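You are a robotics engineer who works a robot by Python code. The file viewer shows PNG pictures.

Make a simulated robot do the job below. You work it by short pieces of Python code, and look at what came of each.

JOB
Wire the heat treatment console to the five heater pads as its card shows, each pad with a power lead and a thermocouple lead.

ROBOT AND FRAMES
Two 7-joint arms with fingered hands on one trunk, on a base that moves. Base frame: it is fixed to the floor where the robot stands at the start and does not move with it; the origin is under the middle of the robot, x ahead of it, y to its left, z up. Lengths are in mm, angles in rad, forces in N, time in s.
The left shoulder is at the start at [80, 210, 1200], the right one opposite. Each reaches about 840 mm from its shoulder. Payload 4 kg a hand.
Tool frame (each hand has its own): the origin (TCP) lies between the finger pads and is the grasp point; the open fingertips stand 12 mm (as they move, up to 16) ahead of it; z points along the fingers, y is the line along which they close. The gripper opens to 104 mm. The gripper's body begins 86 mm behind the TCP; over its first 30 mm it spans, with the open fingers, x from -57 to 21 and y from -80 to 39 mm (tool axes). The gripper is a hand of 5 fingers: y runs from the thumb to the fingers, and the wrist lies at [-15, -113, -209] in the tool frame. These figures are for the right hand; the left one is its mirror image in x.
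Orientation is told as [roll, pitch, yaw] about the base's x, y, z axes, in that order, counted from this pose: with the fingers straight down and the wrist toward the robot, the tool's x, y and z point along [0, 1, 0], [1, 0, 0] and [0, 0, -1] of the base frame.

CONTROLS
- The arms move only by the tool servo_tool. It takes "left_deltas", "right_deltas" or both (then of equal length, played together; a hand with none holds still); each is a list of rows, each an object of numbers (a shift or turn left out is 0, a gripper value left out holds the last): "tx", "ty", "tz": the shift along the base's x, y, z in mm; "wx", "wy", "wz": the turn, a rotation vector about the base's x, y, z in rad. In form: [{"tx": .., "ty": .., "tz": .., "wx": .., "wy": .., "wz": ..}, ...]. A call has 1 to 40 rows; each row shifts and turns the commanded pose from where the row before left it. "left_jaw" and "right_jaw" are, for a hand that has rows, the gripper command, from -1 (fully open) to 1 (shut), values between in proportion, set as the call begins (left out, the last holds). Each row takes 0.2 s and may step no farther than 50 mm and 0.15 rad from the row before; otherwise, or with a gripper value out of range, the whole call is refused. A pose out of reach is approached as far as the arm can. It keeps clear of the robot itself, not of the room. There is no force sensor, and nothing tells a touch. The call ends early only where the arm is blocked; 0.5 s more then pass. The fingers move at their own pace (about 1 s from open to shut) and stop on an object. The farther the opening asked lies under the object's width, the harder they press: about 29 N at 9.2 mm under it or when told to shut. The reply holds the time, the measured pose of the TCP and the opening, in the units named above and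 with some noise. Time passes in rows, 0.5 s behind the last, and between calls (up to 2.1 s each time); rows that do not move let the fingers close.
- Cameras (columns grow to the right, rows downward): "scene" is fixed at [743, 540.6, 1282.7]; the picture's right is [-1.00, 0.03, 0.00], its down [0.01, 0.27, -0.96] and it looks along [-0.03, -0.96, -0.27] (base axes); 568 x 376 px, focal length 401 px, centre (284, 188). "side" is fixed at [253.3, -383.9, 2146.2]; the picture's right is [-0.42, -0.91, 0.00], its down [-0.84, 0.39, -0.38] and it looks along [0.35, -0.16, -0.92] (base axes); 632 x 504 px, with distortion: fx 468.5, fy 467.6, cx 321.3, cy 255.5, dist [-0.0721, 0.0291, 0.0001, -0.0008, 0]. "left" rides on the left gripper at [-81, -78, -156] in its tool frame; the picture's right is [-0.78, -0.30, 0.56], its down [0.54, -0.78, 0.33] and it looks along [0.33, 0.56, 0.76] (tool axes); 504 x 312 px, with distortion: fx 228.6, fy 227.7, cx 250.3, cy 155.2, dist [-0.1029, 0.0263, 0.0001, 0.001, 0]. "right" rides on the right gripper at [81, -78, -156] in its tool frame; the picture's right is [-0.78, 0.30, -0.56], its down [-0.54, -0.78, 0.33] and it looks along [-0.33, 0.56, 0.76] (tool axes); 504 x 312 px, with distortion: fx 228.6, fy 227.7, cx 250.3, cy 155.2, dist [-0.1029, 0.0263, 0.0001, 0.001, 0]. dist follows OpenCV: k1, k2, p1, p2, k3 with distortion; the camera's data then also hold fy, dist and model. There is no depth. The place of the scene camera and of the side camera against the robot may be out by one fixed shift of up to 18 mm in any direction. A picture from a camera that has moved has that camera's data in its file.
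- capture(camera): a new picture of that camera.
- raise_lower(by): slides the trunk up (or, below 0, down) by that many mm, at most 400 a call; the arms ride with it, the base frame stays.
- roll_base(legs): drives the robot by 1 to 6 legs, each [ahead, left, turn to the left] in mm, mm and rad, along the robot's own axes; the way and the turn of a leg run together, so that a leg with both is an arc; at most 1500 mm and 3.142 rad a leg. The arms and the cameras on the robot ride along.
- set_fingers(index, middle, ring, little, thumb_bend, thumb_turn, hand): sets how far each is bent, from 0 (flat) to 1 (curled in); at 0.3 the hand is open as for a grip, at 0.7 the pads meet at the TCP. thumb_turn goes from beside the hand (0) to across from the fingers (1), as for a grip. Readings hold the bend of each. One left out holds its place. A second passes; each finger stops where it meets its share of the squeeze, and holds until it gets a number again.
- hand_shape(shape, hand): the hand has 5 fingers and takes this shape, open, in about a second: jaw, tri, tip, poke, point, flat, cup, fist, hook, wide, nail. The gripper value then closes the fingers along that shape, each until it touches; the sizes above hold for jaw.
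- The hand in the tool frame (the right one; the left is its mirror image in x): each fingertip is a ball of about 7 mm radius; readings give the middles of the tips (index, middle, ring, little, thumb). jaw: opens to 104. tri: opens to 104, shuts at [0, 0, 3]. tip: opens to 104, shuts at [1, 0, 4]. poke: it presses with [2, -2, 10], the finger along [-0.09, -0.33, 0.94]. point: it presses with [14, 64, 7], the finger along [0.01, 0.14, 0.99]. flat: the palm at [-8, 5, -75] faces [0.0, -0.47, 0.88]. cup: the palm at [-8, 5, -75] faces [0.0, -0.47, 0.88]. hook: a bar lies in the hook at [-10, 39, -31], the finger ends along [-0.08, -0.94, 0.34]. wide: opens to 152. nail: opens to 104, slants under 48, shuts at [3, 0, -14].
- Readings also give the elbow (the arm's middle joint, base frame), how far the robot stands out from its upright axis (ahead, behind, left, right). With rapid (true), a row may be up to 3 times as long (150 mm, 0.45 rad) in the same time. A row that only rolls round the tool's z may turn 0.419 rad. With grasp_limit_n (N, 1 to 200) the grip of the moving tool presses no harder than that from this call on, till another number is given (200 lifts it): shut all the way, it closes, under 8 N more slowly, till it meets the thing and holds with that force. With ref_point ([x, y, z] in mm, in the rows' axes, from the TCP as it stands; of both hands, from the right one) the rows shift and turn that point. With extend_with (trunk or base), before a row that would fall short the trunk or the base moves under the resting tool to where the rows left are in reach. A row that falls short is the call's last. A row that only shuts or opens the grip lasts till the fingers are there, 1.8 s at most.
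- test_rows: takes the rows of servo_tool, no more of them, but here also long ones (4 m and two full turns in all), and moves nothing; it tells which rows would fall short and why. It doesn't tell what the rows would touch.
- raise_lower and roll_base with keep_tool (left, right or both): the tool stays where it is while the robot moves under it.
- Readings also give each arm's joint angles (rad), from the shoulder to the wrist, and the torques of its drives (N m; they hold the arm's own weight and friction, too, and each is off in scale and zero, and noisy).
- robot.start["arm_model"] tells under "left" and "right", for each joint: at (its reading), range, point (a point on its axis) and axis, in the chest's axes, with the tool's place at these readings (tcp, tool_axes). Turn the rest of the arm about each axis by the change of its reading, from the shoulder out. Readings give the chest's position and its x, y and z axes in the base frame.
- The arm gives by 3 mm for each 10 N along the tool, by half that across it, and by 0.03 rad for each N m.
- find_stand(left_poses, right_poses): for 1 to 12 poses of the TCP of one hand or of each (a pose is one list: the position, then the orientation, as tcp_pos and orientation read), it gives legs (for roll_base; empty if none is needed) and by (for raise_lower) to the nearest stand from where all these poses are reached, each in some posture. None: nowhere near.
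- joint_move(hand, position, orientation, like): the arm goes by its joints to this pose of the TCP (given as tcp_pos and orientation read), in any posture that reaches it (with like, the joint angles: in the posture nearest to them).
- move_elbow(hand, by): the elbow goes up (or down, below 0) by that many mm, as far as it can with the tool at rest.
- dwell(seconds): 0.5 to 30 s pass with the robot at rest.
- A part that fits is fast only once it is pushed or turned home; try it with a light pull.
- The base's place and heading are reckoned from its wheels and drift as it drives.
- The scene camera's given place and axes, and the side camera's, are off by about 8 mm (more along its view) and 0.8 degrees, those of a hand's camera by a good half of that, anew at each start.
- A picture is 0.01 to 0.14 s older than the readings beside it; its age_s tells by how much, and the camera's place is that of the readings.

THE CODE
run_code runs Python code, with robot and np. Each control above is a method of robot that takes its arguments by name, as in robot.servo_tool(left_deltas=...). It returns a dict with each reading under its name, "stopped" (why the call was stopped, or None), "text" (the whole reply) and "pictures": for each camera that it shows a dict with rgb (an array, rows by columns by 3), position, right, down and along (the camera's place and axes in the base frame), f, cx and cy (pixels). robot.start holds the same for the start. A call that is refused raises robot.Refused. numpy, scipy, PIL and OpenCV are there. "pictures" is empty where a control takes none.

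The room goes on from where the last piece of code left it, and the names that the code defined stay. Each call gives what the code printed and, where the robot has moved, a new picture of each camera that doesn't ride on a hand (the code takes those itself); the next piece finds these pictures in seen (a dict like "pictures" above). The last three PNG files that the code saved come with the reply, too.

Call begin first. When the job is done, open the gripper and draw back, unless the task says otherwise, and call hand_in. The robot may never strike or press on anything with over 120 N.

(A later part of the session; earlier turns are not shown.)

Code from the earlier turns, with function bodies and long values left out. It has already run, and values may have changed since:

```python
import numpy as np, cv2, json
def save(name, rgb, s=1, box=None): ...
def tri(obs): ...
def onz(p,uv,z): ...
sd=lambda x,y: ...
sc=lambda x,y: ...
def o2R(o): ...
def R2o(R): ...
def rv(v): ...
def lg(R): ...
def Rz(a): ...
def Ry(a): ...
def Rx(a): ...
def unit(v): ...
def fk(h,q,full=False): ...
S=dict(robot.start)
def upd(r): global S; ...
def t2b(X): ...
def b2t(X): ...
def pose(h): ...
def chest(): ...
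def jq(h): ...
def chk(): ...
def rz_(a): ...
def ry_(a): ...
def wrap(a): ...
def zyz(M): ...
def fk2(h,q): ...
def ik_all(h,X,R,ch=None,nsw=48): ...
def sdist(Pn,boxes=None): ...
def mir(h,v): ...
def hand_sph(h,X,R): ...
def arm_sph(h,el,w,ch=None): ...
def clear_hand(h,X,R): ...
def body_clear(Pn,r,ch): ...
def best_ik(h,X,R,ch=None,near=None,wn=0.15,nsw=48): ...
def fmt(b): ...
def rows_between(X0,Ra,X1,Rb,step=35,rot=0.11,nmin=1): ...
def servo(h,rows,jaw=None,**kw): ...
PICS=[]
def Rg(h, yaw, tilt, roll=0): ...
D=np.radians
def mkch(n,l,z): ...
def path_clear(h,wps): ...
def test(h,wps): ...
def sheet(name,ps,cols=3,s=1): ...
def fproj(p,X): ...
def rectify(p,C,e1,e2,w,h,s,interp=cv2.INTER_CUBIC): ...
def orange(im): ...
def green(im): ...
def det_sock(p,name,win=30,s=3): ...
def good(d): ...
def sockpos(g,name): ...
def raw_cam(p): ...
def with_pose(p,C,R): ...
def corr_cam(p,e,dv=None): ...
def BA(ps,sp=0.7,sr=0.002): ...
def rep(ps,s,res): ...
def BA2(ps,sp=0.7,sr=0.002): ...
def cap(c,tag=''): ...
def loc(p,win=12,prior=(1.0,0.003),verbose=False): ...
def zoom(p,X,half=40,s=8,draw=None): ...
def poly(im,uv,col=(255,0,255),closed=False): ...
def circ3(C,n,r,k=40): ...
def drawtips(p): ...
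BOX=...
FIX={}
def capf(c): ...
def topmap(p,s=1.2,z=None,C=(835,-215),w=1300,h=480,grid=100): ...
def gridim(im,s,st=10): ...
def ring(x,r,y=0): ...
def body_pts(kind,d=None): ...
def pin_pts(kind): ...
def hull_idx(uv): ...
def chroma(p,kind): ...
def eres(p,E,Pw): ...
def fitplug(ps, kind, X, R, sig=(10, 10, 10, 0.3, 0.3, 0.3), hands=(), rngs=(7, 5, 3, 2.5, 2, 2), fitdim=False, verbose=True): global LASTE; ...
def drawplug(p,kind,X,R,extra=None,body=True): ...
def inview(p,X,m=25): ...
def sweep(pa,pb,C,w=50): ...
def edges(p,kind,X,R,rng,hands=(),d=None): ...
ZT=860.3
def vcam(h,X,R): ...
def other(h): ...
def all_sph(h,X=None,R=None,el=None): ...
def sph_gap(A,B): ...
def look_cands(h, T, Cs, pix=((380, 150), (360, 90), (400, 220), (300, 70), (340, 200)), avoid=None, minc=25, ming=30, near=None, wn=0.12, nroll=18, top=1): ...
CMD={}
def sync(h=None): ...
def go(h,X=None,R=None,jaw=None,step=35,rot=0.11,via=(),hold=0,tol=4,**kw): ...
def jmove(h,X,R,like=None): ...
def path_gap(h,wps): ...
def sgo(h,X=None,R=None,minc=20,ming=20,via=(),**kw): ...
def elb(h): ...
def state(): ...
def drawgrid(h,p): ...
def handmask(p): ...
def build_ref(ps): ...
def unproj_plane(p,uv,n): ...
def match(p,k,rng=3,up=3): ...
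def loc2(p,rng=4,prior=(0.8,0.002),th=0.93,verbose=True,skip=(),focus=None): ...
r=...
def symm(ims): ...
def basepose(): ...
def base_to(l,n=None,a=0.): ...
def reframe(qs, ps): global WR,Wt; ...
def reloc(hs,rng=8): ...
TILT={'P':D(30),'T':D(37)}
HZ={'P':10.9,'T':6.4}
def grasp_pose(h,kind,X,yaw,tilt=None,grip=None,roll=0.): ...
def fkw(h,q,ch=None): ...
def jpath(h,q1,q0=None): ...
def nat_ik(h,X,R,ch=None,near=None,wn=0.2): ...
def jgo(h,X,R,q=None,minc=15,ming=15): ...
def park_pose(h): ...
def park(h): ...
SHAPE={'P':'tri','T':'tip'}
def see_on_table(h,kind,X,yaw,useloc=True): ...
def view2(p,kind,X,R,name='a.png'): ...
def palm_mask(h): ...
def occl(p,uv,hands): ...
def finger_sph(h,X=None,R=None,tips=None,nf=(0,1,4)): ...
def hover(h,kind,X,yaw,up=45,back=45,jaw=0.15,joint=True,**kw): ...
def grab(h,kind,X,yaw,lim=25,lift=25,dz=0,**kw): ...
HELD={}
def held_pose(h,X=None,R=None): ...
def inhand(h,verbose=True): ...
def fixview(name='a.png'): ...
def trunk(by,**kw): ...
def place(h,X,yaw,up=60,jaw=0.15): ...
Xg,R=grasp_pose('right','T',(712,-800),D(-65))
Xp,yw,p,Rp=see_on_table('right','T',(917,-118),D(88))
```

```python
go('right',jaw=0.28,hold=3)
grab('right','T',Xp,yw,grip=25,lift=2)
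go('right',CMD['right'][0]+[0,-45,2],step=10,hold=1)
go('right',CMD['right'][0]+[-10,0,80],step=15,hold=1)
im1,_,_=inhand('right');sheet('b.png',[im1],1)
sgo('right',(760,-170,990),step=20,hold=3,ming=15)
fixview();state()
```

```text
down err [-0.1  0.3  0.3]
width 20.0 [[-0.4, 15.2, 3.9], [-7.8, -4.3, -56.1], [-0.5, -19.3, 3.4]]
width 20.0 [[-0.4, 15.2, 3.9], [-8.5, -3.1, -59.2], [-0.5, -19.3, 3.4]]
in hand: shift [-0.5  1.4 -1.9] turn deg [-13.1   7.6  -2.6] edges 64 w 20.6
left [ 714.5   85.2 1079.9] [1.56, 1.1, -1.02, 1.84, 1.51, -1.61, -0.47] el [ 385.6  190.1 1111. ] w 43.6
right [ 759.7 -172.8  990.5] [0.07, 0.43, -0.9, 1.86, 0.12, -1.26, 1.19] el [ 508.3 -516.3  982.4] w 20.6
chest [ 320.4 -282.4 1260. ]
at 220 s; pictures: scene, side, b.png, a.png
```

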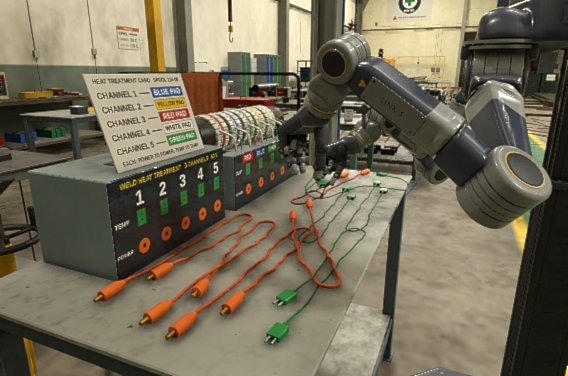

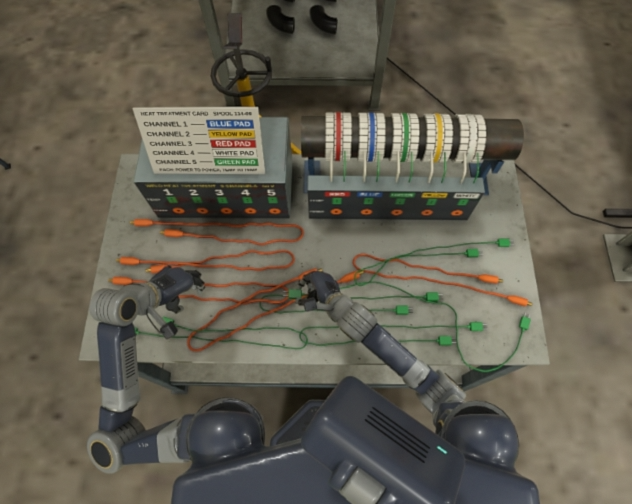

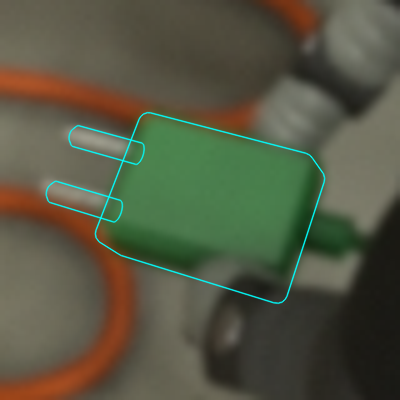

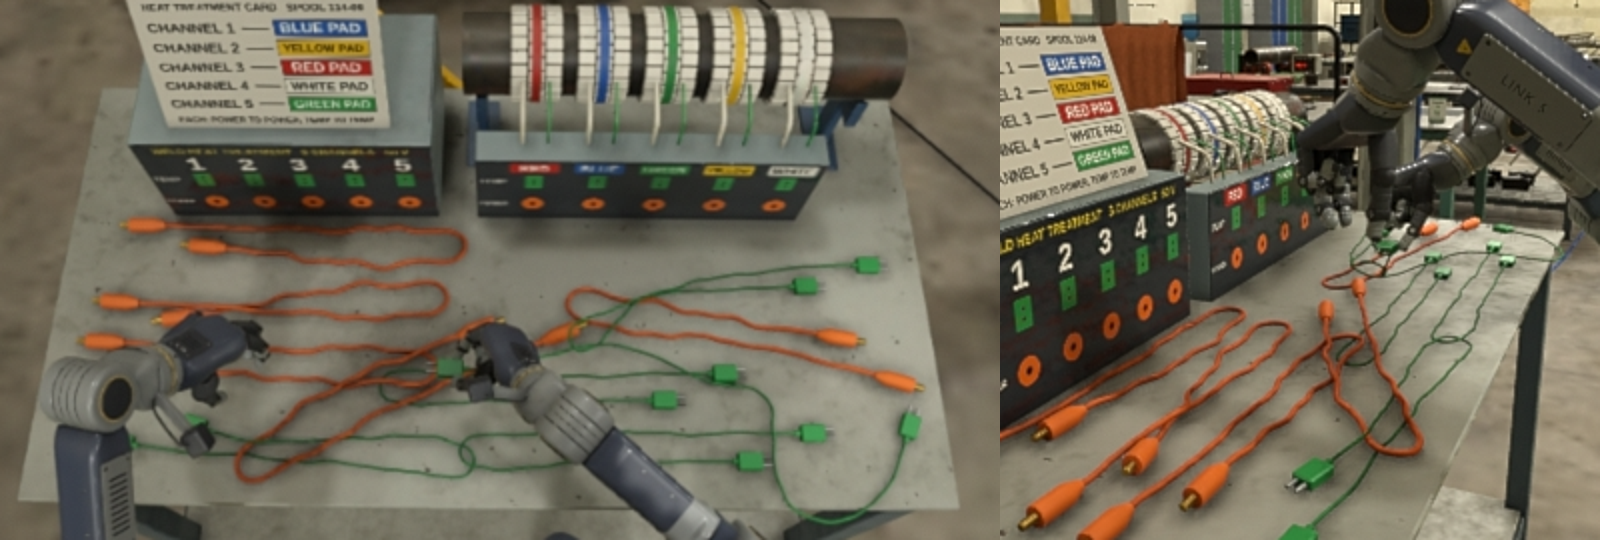

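```python
c=look_cands('left',(825,-340,910),[(930,-200,1080),(900,-150,1150),(950,-150,1000),(950,-250,1150),(950,-100,1100)],avoid=all_sph('right'),ming=25,top=4)
for k in c: print(round(k[0],2),k[1],fmt(k[3]),k[4:],jpath('left',k[3][1]))
a=capf('side');b=capf('scene')
sheet('a.png',[zoom(a,(830,-350,900),50,7),zoom(b,(830,-350,900),50,7)],2)
```

```text
0.51 [ 894.4 -218.4  961.2] q=[0.48, 1.0, -1.01, 0.94, 1.53, -1.26, 0.2] m=0.75 cl=98 cb=145 el=[611.0, 58.0, 1089.0] (np.float64(65.89131761108979), 76.67918036737898, 1, (340, 200)) (71, 68, 961)
0.5 [ 920.7 -187.6  953.7] q=[0.53, 1.0, -1.02, 1.04, 1.32, -1.18, 0.33] m=0.83 cl=115 cb=149 el=[604.0, 69.0, 1088.0] (58.093975882513504, 101.94609132903463, 1, (400, 220)) (58, 94, 954)
0.5 [ 852.3 -165.4  955.4] q=[0.63, 1.21, -1.39, 1.09, 1.61, -1.33, 0.59] m=0.67 cl=127 cb=181 el=[614.0, 109.0, 1150.0] (np.float64(60.14874413173209), 39.3266957164069, 1, (380, 150)) (65, 33, 955)
0.5 [ 870.9 -207.1  959.6] q=[0.59, 0.95, -1.06, 1.17, 1.35, -1.3, 0.69] m=0.70 cl=136 cb=147 el=[588.0, 76.0, 1077.0] (np.float64(64.30848305887207), 56.31008029089267, 1, (340, 200)) (69, 47, 960)
at 220 s; pictures: a.png
```

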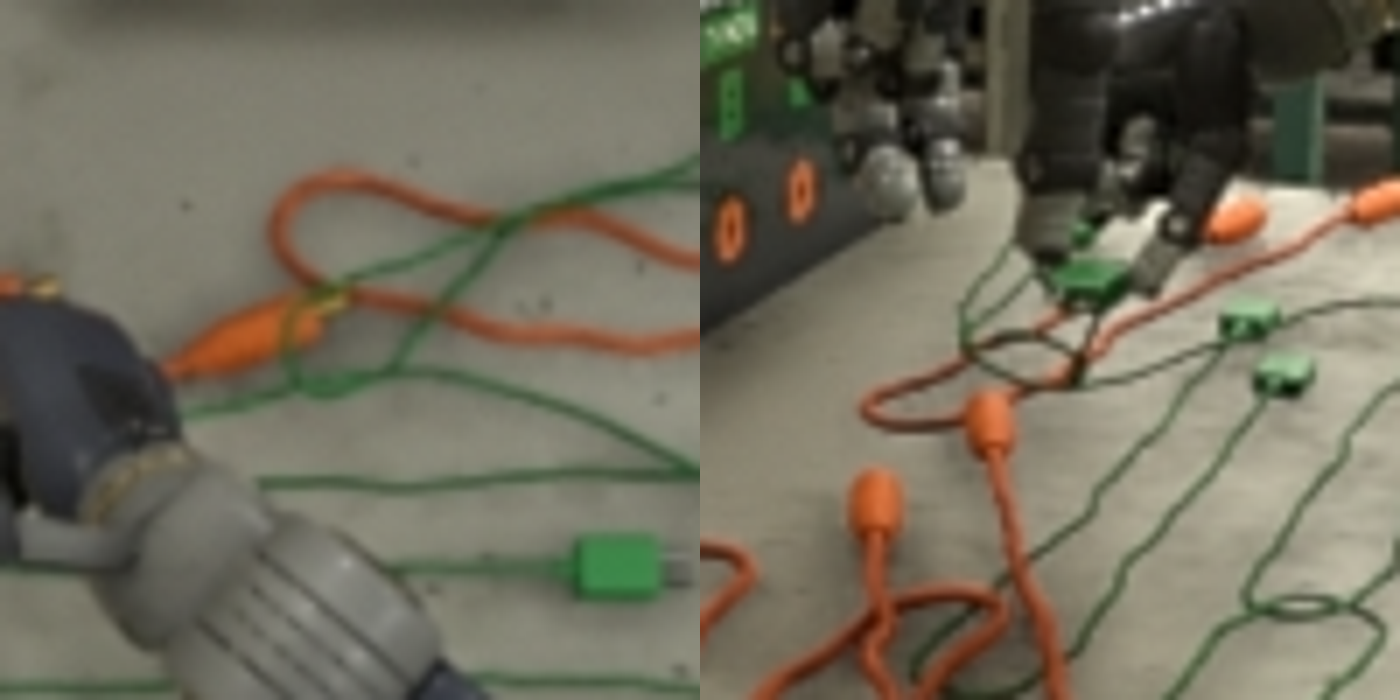

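```python
place('right',(740,-215),D(35),up=70,jaw=0.28)
sgo('right',CMD['right'][0]+[0,-60,110],Rg('right',D(60),D(30)))
park('right')
save('a.png',topmap(capf('side'),1.2));state()
```

```text
left [ 714.3   85.4 1079.4] [1.56, 1.09, -1.02, 1.84, 1.51, -1.61, -0.47] el [ 385.6  190.1 1111. ] w 43.6
right [ 721.  -654.5 1080. ] [1.51, 1.09, -1.01, 1.82, 1.49, -1.61, -0.47] el [ 396.  -758.5 1110.6] w 38.0
chest [ 320.4 -284.6 1260.5]
at 234 s; pictures: scene, side, a.png
```

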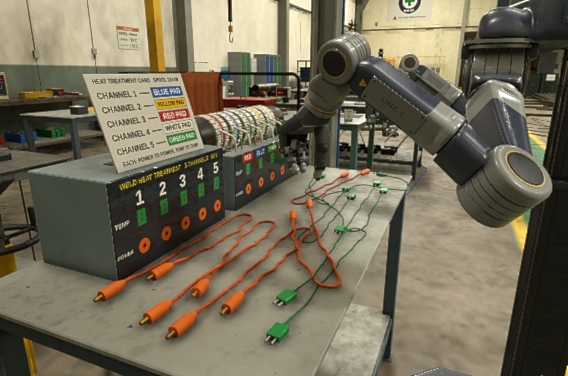

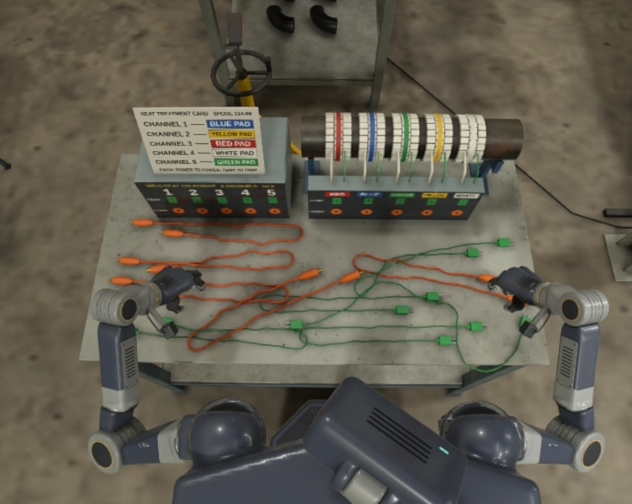

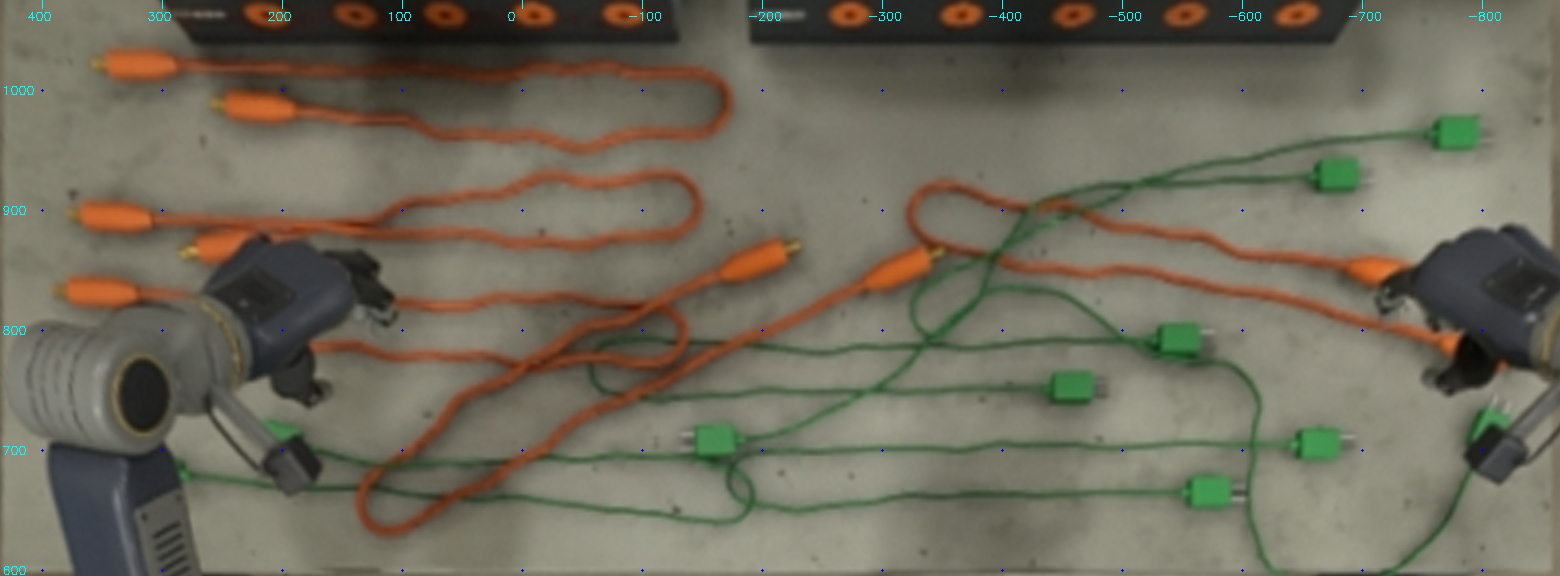

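```python
base_to(-600)
hover('left','T',(928,-697),D(-90))
reloc(['left'])
Xp,yw,p,Rp=see_on_table('left','T',(928,-697),D(-90))
view2(p,'T',Xp,Rp)
assert len(LASTE[0]['t'])>60
grab('left','T',Xp,yw)
im1,_,_=inhand('left');sheet('b.png',[im1],1);state()
```

```text
base [316.919, -588.371, -0.008] dt 2.8
q=[0.18, 0.65, -0.76, 1.17, 0.58, -0.79, 0.7] m=1.14 cl=99 cb=68 el=[562.0, -337.0, 1012.0]
loc2 left 6 PG TG TY LY PW TW med 0.06 max 0.11 [-0.2 -1.6 -0.2] [2.7 0.2 1.3]
reframe [0.3 0.9 0. ] yaw -0.0009
loc2 left 6 PG TG TY LY PW TW med 0.06 max 0.11 [ 0.  -0.4 -0.1] [2.5 0.2 0.2]
fit [ 930.  -696.   866.7] axis [0.055, -0.999, -0.002] [(83, 90, 0.19)] 
yaw -86.9
down err [-0.9  2.3  3. ]
width 17.2 [[-2.0, 15.9, 3.9], [8.1, -4.2, -57.8], [0.6, -17.2, 3.8]]
width 16.9 [[0.5, 17.3, 4.2], [9.0, -3.0, -59.3], [1.1, -16.0, 2.2]]
in hand: shift [ 0.1  1.  -5. ] turn deg [-2.5  1.3 -2.2] edges 53 w 16.9
left [ 930.  -675.7  896.8] [0.05, 0.66, -0.74, 1.13, 0.43, -0.76, 0.9] el [ 568.  -364.5 1015.1] w 16.9
right [ 716.4 -964.3 1080.3] [1.51, 1.09, -1.01, 1.82, 1.49, -1.61, -0.46] el [  386.1 -1063.3  1110.8] w 38.0
chest [ 316.6 -592.8 1260.5]
at 250 s; pictures: scene, side, a.png, b.png
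```

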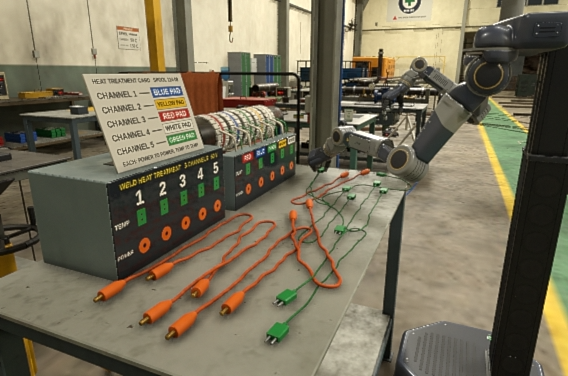

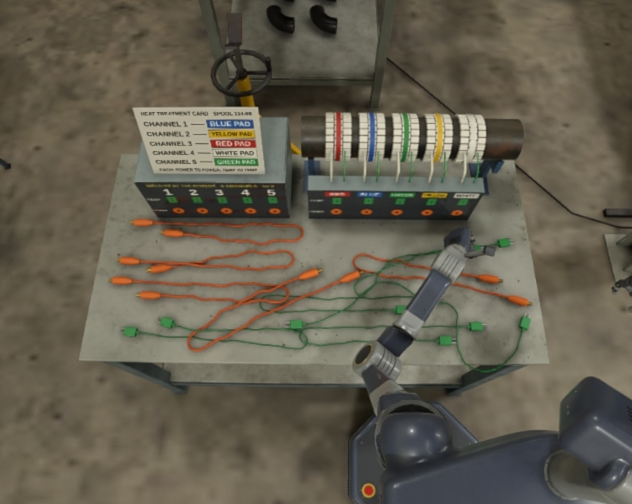

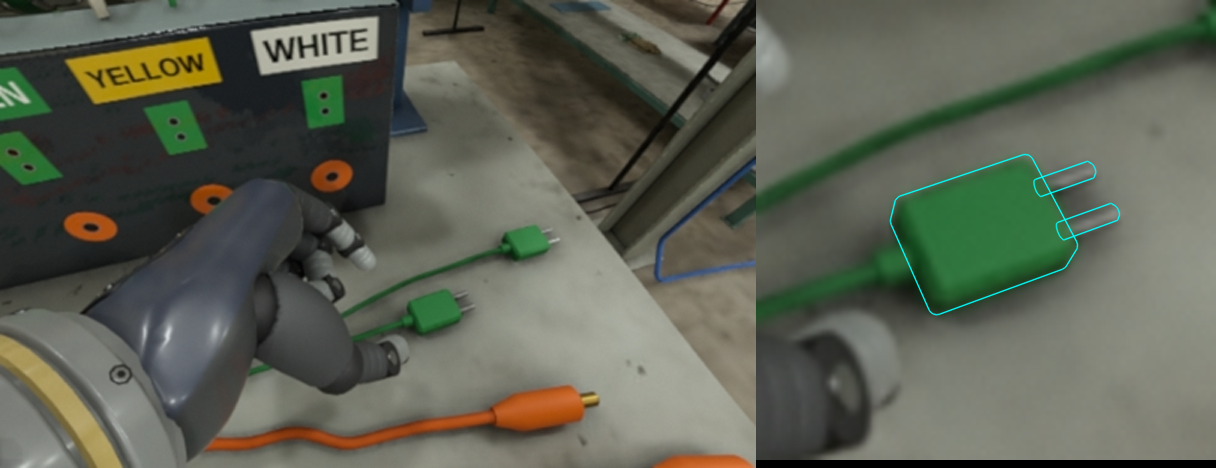

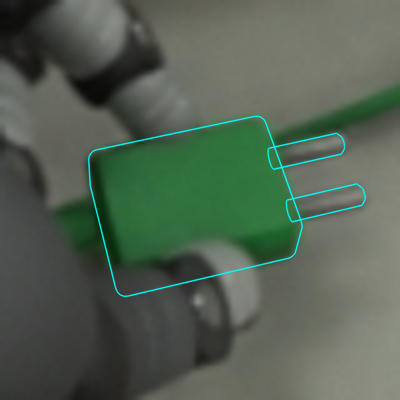

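```python
k,t,Q=HELD['left'];HELD['left']=(k,t+Q@np.array([0,0,-3.5]),Q)
sgo('left',(900,-660,1010),step=20)
sgo('left',(660,-690,990),Rg('left',D(-105),TILT['T']),step=20,hold=3)
im1,_,_=inhand('left');fixview();state()
```

```text
in hand: shift [-0.1  0.8 -0.4] turn deg [-2.1  1.6 -0.3] edges 55 w 16.5
left [ 660.5 -690.4  991.3] [0.23, 0.13, -0.93, 2.11, 0.25, -1.31, 0.77] el [ 418.9 -364.5  959. ] w 16.5
right [ 716.8 -964.2 1080.1] [1.51, 1.09, -1.01, 1.82, 1.49, -1.61, -0.47] el [  387.9 -1064.4  1112.3] w 38.0
chest [ 316.7 -592.6 1260.1]
at 256 s; pictures: scene, side, a.png
```

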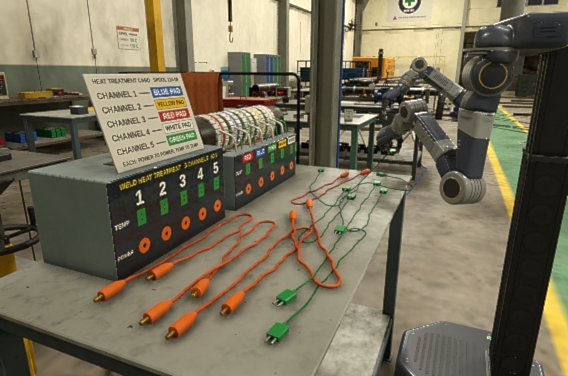

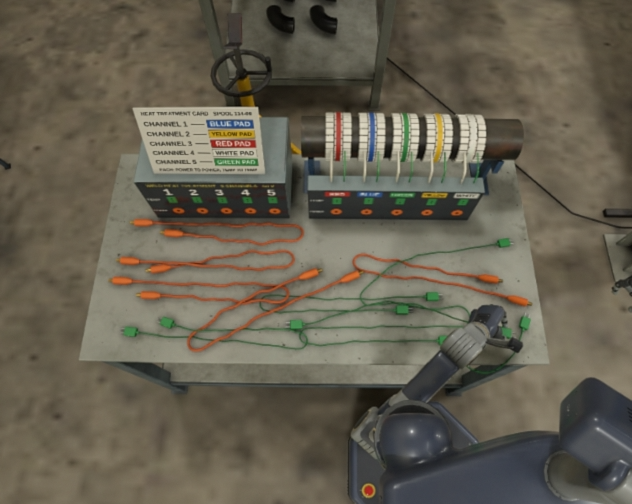

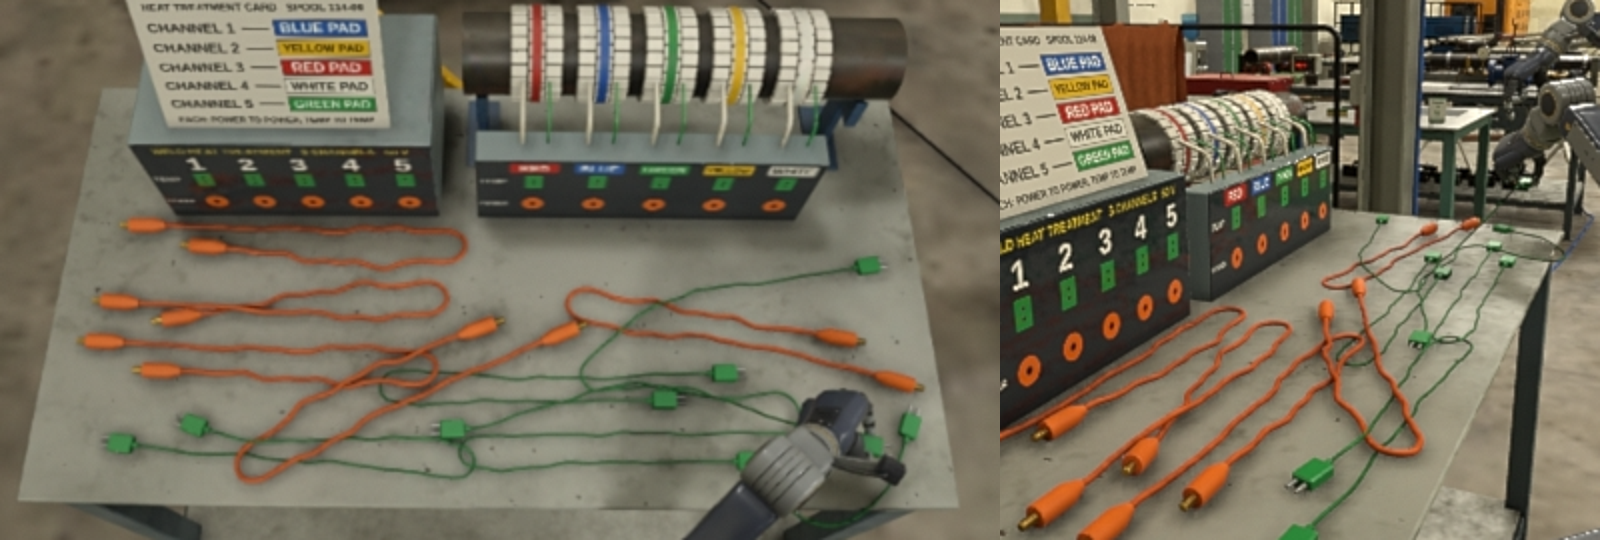

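```python
place('left',(658,-738),D(-105),up=50,jaw=0.25)
sgo('left',CMD['left'][0]+[60,0,60])
hover('left','T',(965,-797),D(-87),joint=False,jaw=0.15)
Xp,yw,p,Rp=see_on_table('left','T',(965,-797),D(-87))
assert len(LASTE[0]['t'])>60
grab('left','T',Xp,yw)
im1,_,_=inhand('left');sheet('b.png',[im1],1)
sgo('left',(930,-760,1100),step=20)
sgo('left',(740,-720,1100),Rg('left',D(-80),TILT['T']),step=20,hold=3)
fixview();state()
```

```text
loc2 left 2 PY TW med 0.02 max 0.02 [-0.6 -0.6 -0.5] [-1.1  1.1  0.4]
fit [ 966.6 -794.7  866.7] axis [0.176, -0.984, -0.005] [(82, 89, 0.28)] 
yaw -79.9
down err [-0.7  1.5  0.5]
width 14.6 [[0.3, 13.6, 3.6], [8.0, -3.1, -53.1], [-0.9, -19.1, 3.6]]
width 16.0 [[-0.2, 15.6, 5.2], [7.5, -1.9, -59.1], [-0.5, -19.3, 2.8]]
in hand: shift [ 2.1 -0.9 -3.4] turn deg [-1.1  1.3  0.2] edges 59 w 16.0
left [ 739.2 -720.3 1099.8] [-0.17, 0.76, -0.8, 1.96, 0.1, -1.72, 1.51] el [ 592.4 -402.9 1033.5] w 15.4
right [ 716.6 -964.2 1080.2] [1.51, 1.09, -1.01, 1.82, 1.49, -1.61, -0.46] el [  387.8 -1066.5  1114. ] w 38.0
chest [ 316.8 -592.2 1260.7]
at 279 s; pictures: scene, side, b.png, a.png
```

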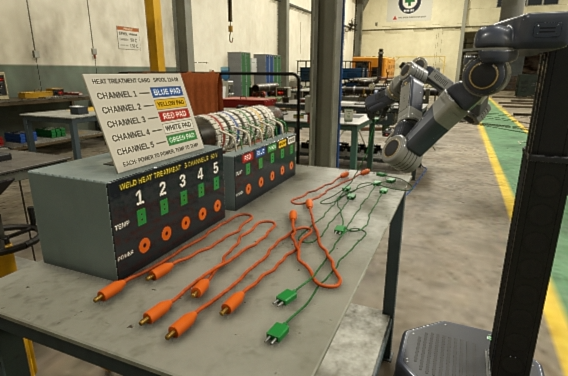

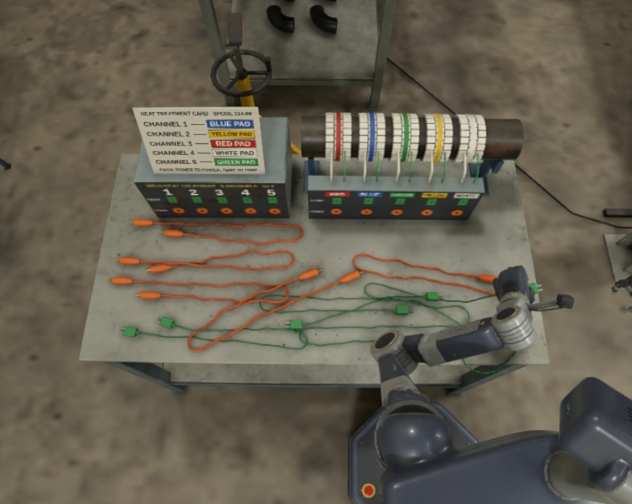

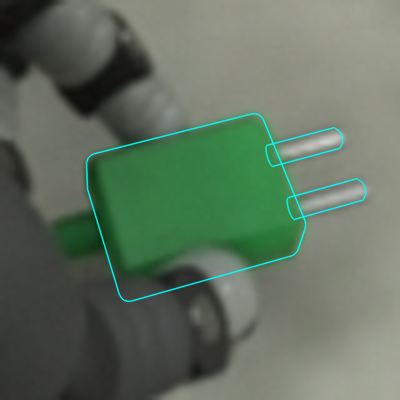

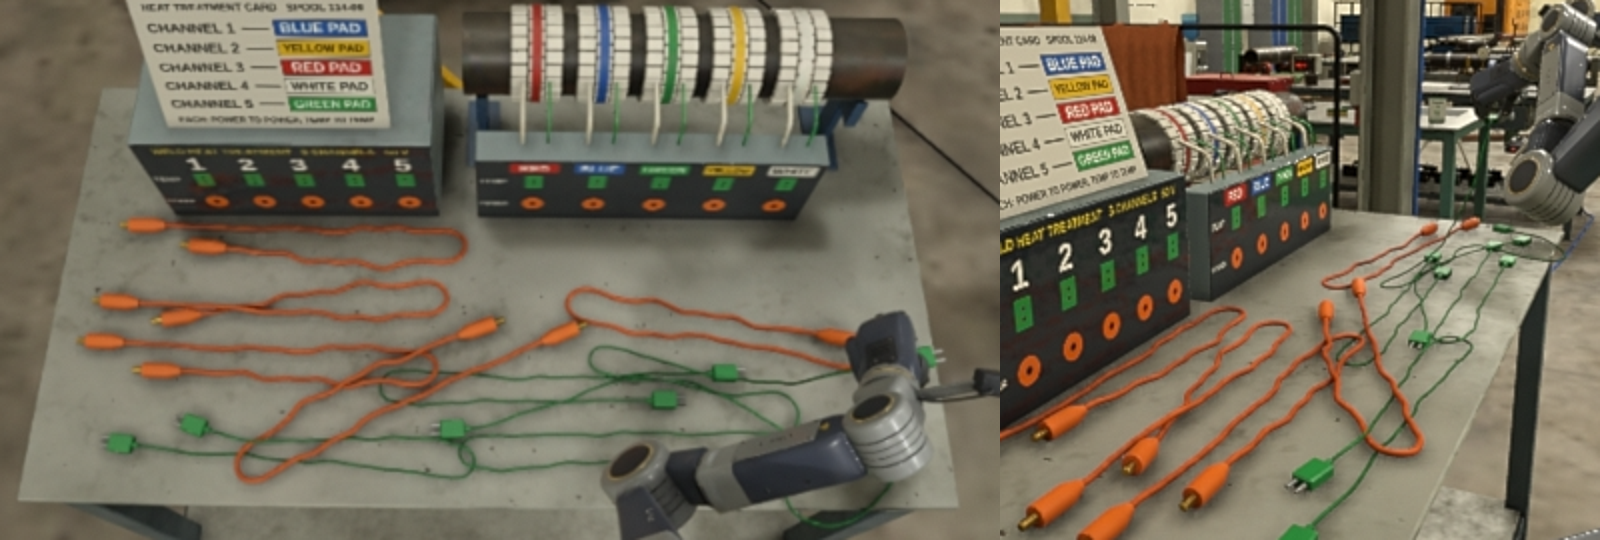

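```python
k,t,Q=HELD['left'];HELD['left']=(k,t+Q@np.array([0,0,-2]),Q)
place('left',(748,-745),D(-95),up=60,jaw=0.25)
sgo('left',CMD['left'][0]+[0,40,90])
park('left')
base_to(100)
save('a.png',topmap(capf('side'),1.2));state()
```

```text
base [318.151, 93.126, -0.003] dt 4.9
left [ 716.5  465.9 1080.4] [1.56, 1.1, -1.03, 1.82, 1.52, -1.6, -0.48] el [ 382.4  567.9 1113.5] w 40.2
right [ 723.9 -276.7 1080.9] [1.51, 1.09, -1.01, 1.81, 1.49, -1.61, -0.46] el [ 398.8 -381.3 1112.2] w 38.0
chest [ 320.8   90.8 1259.4]
at 296 s; pictures: scene, side, a.png
```

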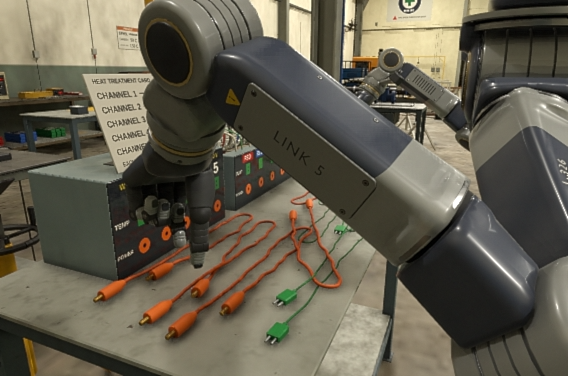

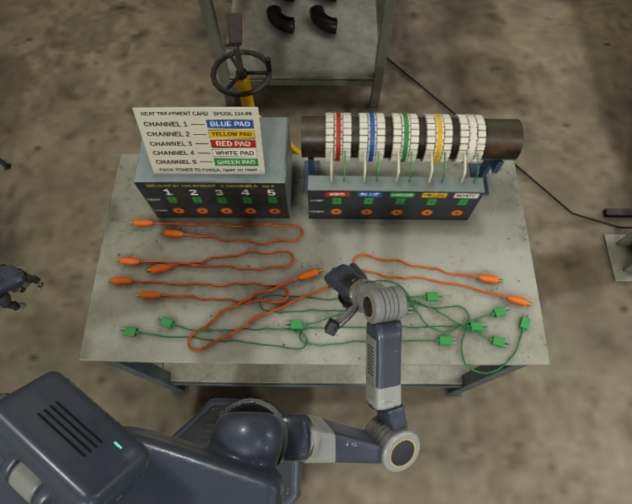

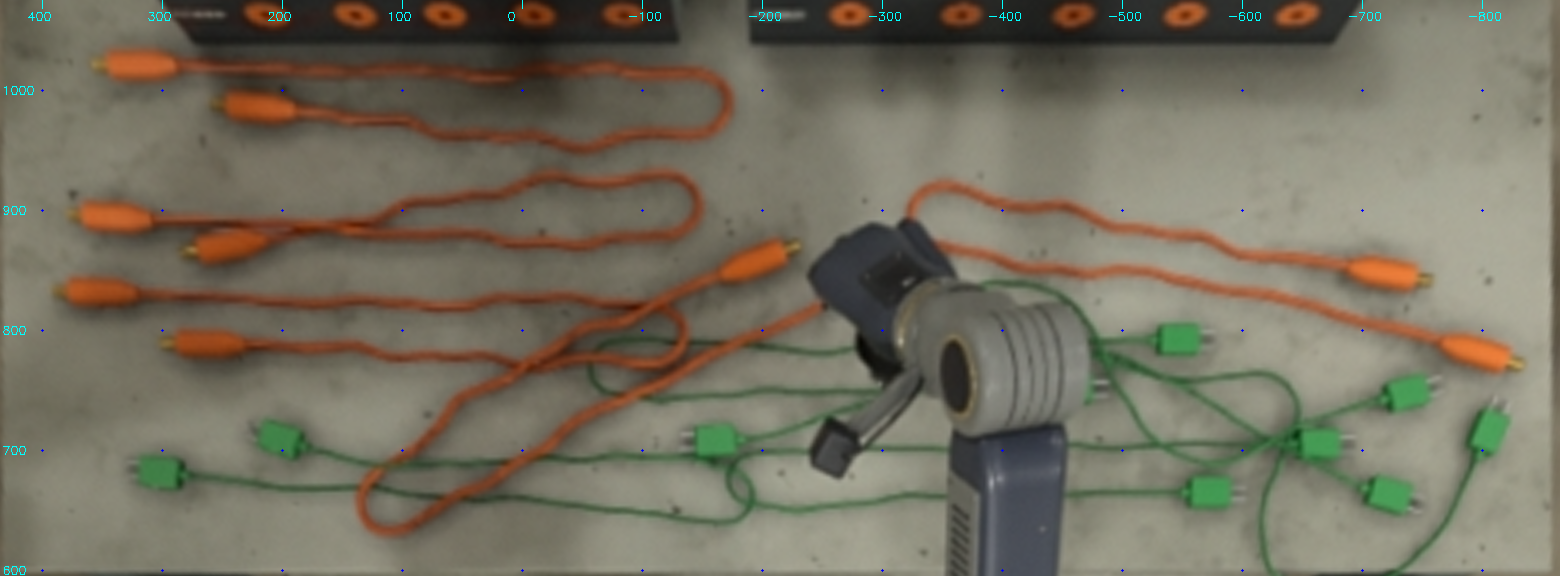

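```python
base_to(200)
hover('right','P',(988,243),D(85),up=50,back=30,jaw=0.3,roll=-D(8))
reloc(['right'])
Xp,yw,p,Rp=see_on_table('right','P',(988,243),D(85))
view2(p,'P',Xp,Rp);state()
Xg,R=grasp_pose('right','P',Xp,yw,roll=-D(8));print(clear_hand('right',Xg,R),np.round(R,2).tolist());Pn,r=hand_sph('right',Xg,R);print((1040-Pn[:,0]-r).round())
```

```text
base [322.413, 195.781, 0.001] dt 2.3
q=[0.19, 0.7, -0.76, 1.11, 0.41, -0.72, 0.73] m=1.07 cl=106 cb=72 el=[575.0, -59.0, 1021.0]
jmove off [-6.5 -0.1 -1.6]
Traceback (most recent call last):
  File "code42", line 3, in <module>
    hover('right','P',(988,243),D(85),up=50,back=30,jaw=0.3,roll=-D(8))
    ~~~~~^^^^^^^^^^^^^^^^^^^^^^^^^^^^^^^^^^^^^^^^^^^^^^^^^^^^^^^^^^^^^^
  File "code28", line 26, in hover
    b=nat_ik(h,Xg+[0,0,30],R);print(fmt(b));b2=nat_ik(h,Xg+[0,0,130],R,near=b[1],wn=1);jgo(h,Xg+[0,0,130],R,b2[1])
                                                                                       ~~~^^^^^^^^^^^^^^^^^^^^^^^^
  File "code25", line 23, in jgo
    r=jmove(h,X,R,q)
  File "code22", line 19, in jmove
    if np.linalg.norm(Xm-X)>5 or r.get('stopped'): print('jmove off',Xm-X);sync(h);raise Exception('jmove did not finish')
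                                                                                   ^^^^^^^^^^^^^^^^^^^^^^^^^^^^^^^^^^^^^^^
Exception: jmove did not finish
at 302 s; pictures: scene, side
```

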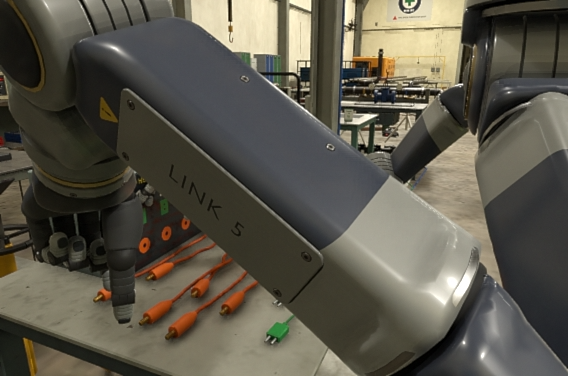

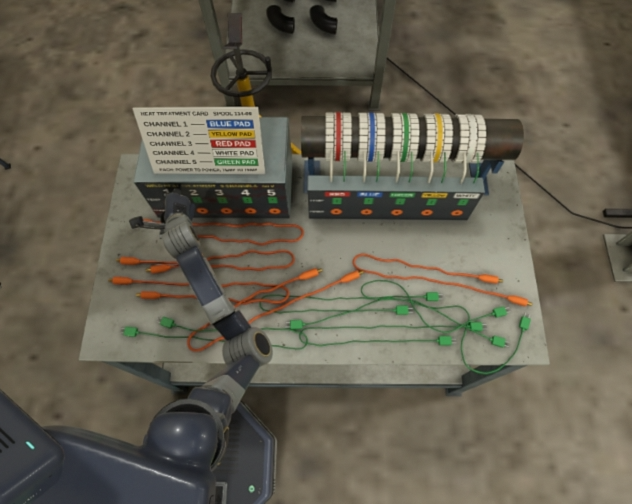

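```python
X,R=pose('right');print(X,S['right_gripper_width'],S['right_fingertips'],S['right_bend']);print(X+np.array(S['right_fingertips'])@R.T);print(S['right_joint torques'],S['text'][-300:])
go('right',CMD['right'][0]+[-30,0,0],step=15)
go('right',jaw=0.3,hold=4)
X,R=pose('right');print(X,S['right_fingertips'],S['right_joint torques']);sync('right')
reloc(['right'])
save('a.png',PICS[-1]['rgb'],2)
```

```text
[ 976.7  189.3 1004.5] 102.0 [[8.7, 56.6, 3.2], [-9.5, 53.8, 5.1], [-24.5, -7.4, -55.4], [-37.2, -8.8, -62.4], [-0.3, -59.3, 2.2]] [0.31, 0.34, 0.95, 0.96, 0.33, 0.98]
[[1033.1  192.4 1014. ]
 [1030.3  177.8 1002.9]
 [ 959.2  141.9 1038.7]
 [ 956.3  127.6 1038.2]
 [ 918.6  196.4  994.3]]
[0.34, 17.09, 4.03, 5.91, -1.4, 3.37, -0.01] , -0.01]
right_elbow: [511.6, -323.0, 1042.6]
trunk travel left (down, up): [-635.0, 205.0]
robot x, y, heading: [372.9, 32.6, -0.44]
stands out: [724.0, 270.0, 540.0, 331.0]
chest position: [369.6, 33.5, 1261.0]
chest axes: [[0.9038, -0.428, 0.0014], [0.428, 0.9038, 0.0001], [-0.0013, 0.0005, 1.0]]
go right off by [7.6 1.1 1.5] 0.016
go right off by [6.  0.8 2.2] 0.018
[ 952.6  190.1 1006.7] [[9.1, 25.1, 4.0], [-9.0, 25.1, 4.0], [-24.5, -7.4, -55.4], [-36.1, -7.9, -61.2], [-0.2, -25.8, 2.8]] [-0.14, 11.78, 2.22, 5.97, -0.12, 0.8, -0.09]
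loc2 right 5 L4 H0 H3 H4 tc med 0.18 max 0.51 [-0.4  7.6  0.6] [0.2 2.1 4.6]
reframe [ 0.2 -8.5 -0.1] yaw -0.0032
at 306 s; pictures: scene, side, a.png
```

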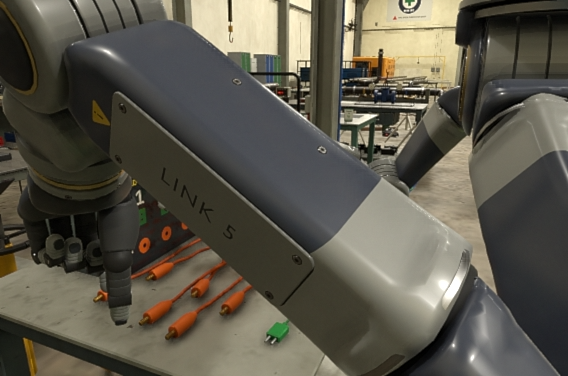

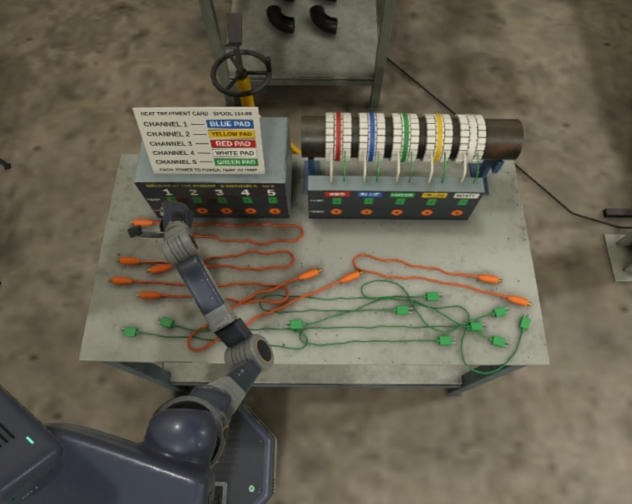

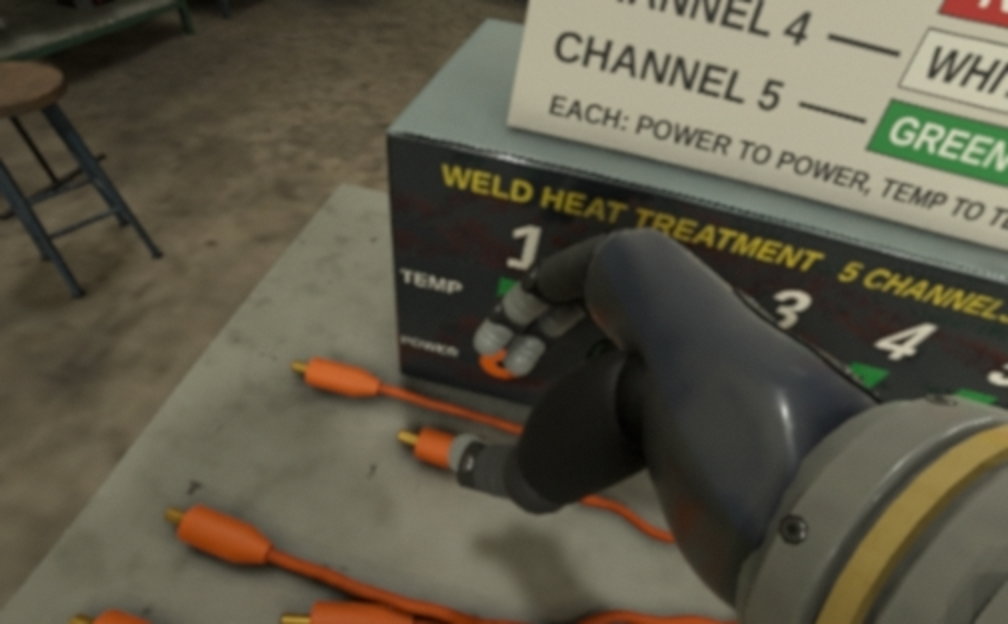

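```python
def fing_tool(h):
    tips=np.array(S[h+'_fingertips']);C=[];r=[]
    for i in range(5):
        if tips[i][2]<-25: continue
        yb=30 if i<4 else -38
        for t in(0,.25,.5,.75):
            p=tips[i]*(1-t)+np.array([tips[i][0],yb,-62])*t;p[1]+=(1 if i<4 else -0.5)*4*t*(1-t)*max(0,(60-abs(tips[i][1]))*0.25+2);C.append(p);r.append(7.5+2.5*t)
    return np.array(C),np.array(r)
def clear_fing(h,X,R):
    C,r=fing_tool(h);return float(np.min(sdist(X+C@R.T,BOX[1:])-r))
def path_fing(h,wps):
    X0,Ra=CMD[h];m=1e9
    for X,R in wps:
        X=np.array(X,float);w=lg(R@Ra.T)
        for t in np.linspace(0,1,15): m=min(m,clear_fing(h,X0+(X-X0)*t,rv(w*t)@Ra))
        X0,Ra=X,R
    return m
def sgo(h,X=None,R=None,minc=20,ming=20,minf=8,via=(),**kw):
    X0,Ra=CMD[h];X=X0 if X is None else np.array(X,float);R=Ra if R is None else R
    wps=list(via)+[(X,R)]
    c=path_clear(h,wps);g=path_gap(h,wps);f=path_fing(h,wps)
    if c<min(minc,clear_hand(h,X0,Ra)-.5) or g<ming or f<min(minf,clear_fing(h,X0,Ra)-.5): raise Exception('path clearance %.0f gap %.0f fingers %.0f'%(c,g,f))
    t=test(h,wps)
    if 'every row is in reach' not in t['text']: raise Exception(t['text'][:600])
    return go(h,X,R,via=via,**kw)
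def jpath(h,q1,q0=None):
    q0=jq(h) if q0 is None else q0;A=all_sph(other(h));ch=chest();c=1e9;g=1e9;zmin=1e9
    for t in np.linspace(0,1,25):
        X,R,el,w=fkw(h,q0+(q1-q0)*t,ch);B=all_sph(h,X,R,el);c=min(c,np.min(sdist(B[0])-B[1]),clear_fing(h,X,R));g=min(g,sph_gap(B,A));zmin=min(zmin,X[2])
    return round(float(c)),round(float(g)),round(float(zmin))
def hover(h,kind,X,yaw,up=45,back=45,jaw=0.15,joint=True,**kw):
    if S[h+'_shape']!=SHAPE[kind]:
        upd(robot.hand_shape(shape=SHAPE[kind],hand=h))
    go(h,jaw=jaw,hold=3)
    Xg,R=grasp_pose(h,kind,X,yaw,**kw);Xg=Xg-Rz(yaw)[:,0]*back
    if joint:
        Xa=Xg+[min(0,930-Xg[0]),0,130]
        b=nat_ik(h,Xg+[0,0,30],R);print(fmt(b));b2=nat_ik(h,Xa,R,near=b[1],wn=1);jgo(h,Xa,R,b2[1])
    sgo(h,Xg+[0,0,up],R,hold=2,minc=3,minf=3)
a=capf('side');a0=FIX['side']
g1,g0=[cv2.cvtColor(np.asarray(i['rgb']),cv2.COLOR_RGB2GRAY).astype(np.float32)[105:175,130:290] for i in(a,a0)]
print('console shift px',cv2.phaseCorrelate(g0,g1))
hover('right','P',(988,243),D(85),up=50,back=30,jaw=0.3,roll=-D(8),joint=False)
reloc(['right'])
Xp,yw,p,Rp=see_on_table('right','P',(988,243),D(85))
view2(p,'P',Xp,Rp);state()
Xg,R=grasp_pose('right','P',Xp,yw,roll=-D(8));print(clear_hand('right',Xg,R),clear_fing('right',Xg,R))
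```

```text
console shift px ((-0.007877768276216557, 0.007106910773877928), 0.9875877131190565)
loc2 right 9  med 0.19 max 0.32 [1.8 0.3 0.9] [1.4 0.3 2.5]
reframe [-2.  -0.8 -0.2] yaw -0.0017
loc2 right 9  med 0.19 max 0.33 [-0.  -0.2  0.6] [1.3 0.1 0.6]
fit [984.9 241.7 871.2] axis [0.088, 0.996, -0.005] [(75, 116, 0.07)] 
yaw 84.9
left [ 716.6  579.4 1080.7] [1.56, 1.1, -1.03, 1.83, 1.52, -1.6, -0.48] el [ 384.1  674.2 1119.1] w 40.2
right [985.7 189.5 925.3] [0.2, 0.7, -0.72, 1.16, 0.41, -0.79, 0.7] el [ 578.5  -55.5 1025.5] w 35.5
chest [ 324.2  201.9 1260.5]
14.808868242815379 15.5850646708883
at 309 s; pictures: scene, side, a.png
```

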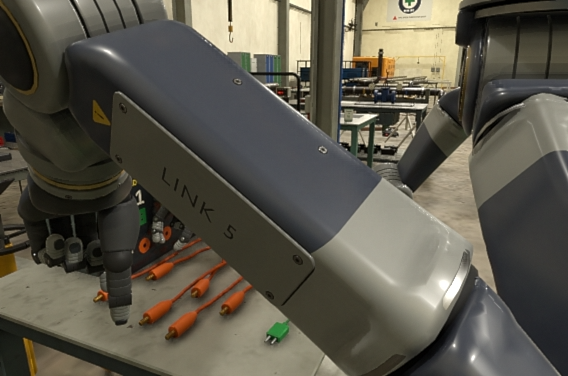

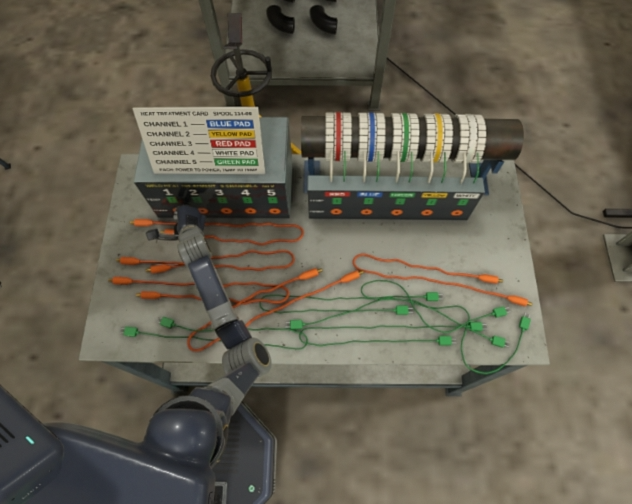

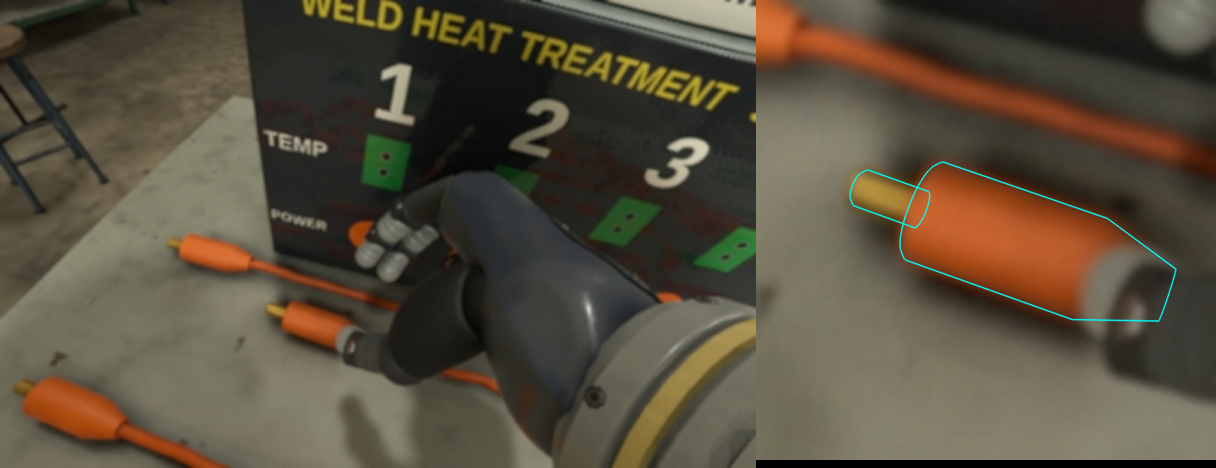

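```python
grab('right','P',Xp,yw,roll=-D(8),lim=25,dz=-0.5)
im1,_,_=inhand('right')
sgo('right',(900,180,1020),step=20,hold=3)
im2,_,_=inhand('right');print(S['right_fingertips'])
sheet('a.png',[im1,im2],2)
```

```text
down err [-0.8 -1.6  0.2]
width 15.2 [[8.6, 14.9, 4.1], [-9.3, 14.8, 3.7], [1.0, -16.2, 3.3]]
width 14.8 [[7.9, 15.2, 3.7], [-9.3, 14.8, 3.7], [1.0, -16.2, 3.3]]
in hand: shift [1.6 0.7 0. ] turn deg [ 1.1  4.4 -0.7] edges 28 w 14.8
in hand: shift [1.5 0.  0. ] turn deg [ -1.2 -11.5  17.8] edges 38 w 13.9
[[7.6, 14.0, 4.1], [-8.9, 15.2, 3.9], [-24.9, -4.0, -65.2], [-36.9, -4.9, -71.1], [-0.1, -15.7, 3.6]]
at 317 s; pictures: scene, side, a.png
```

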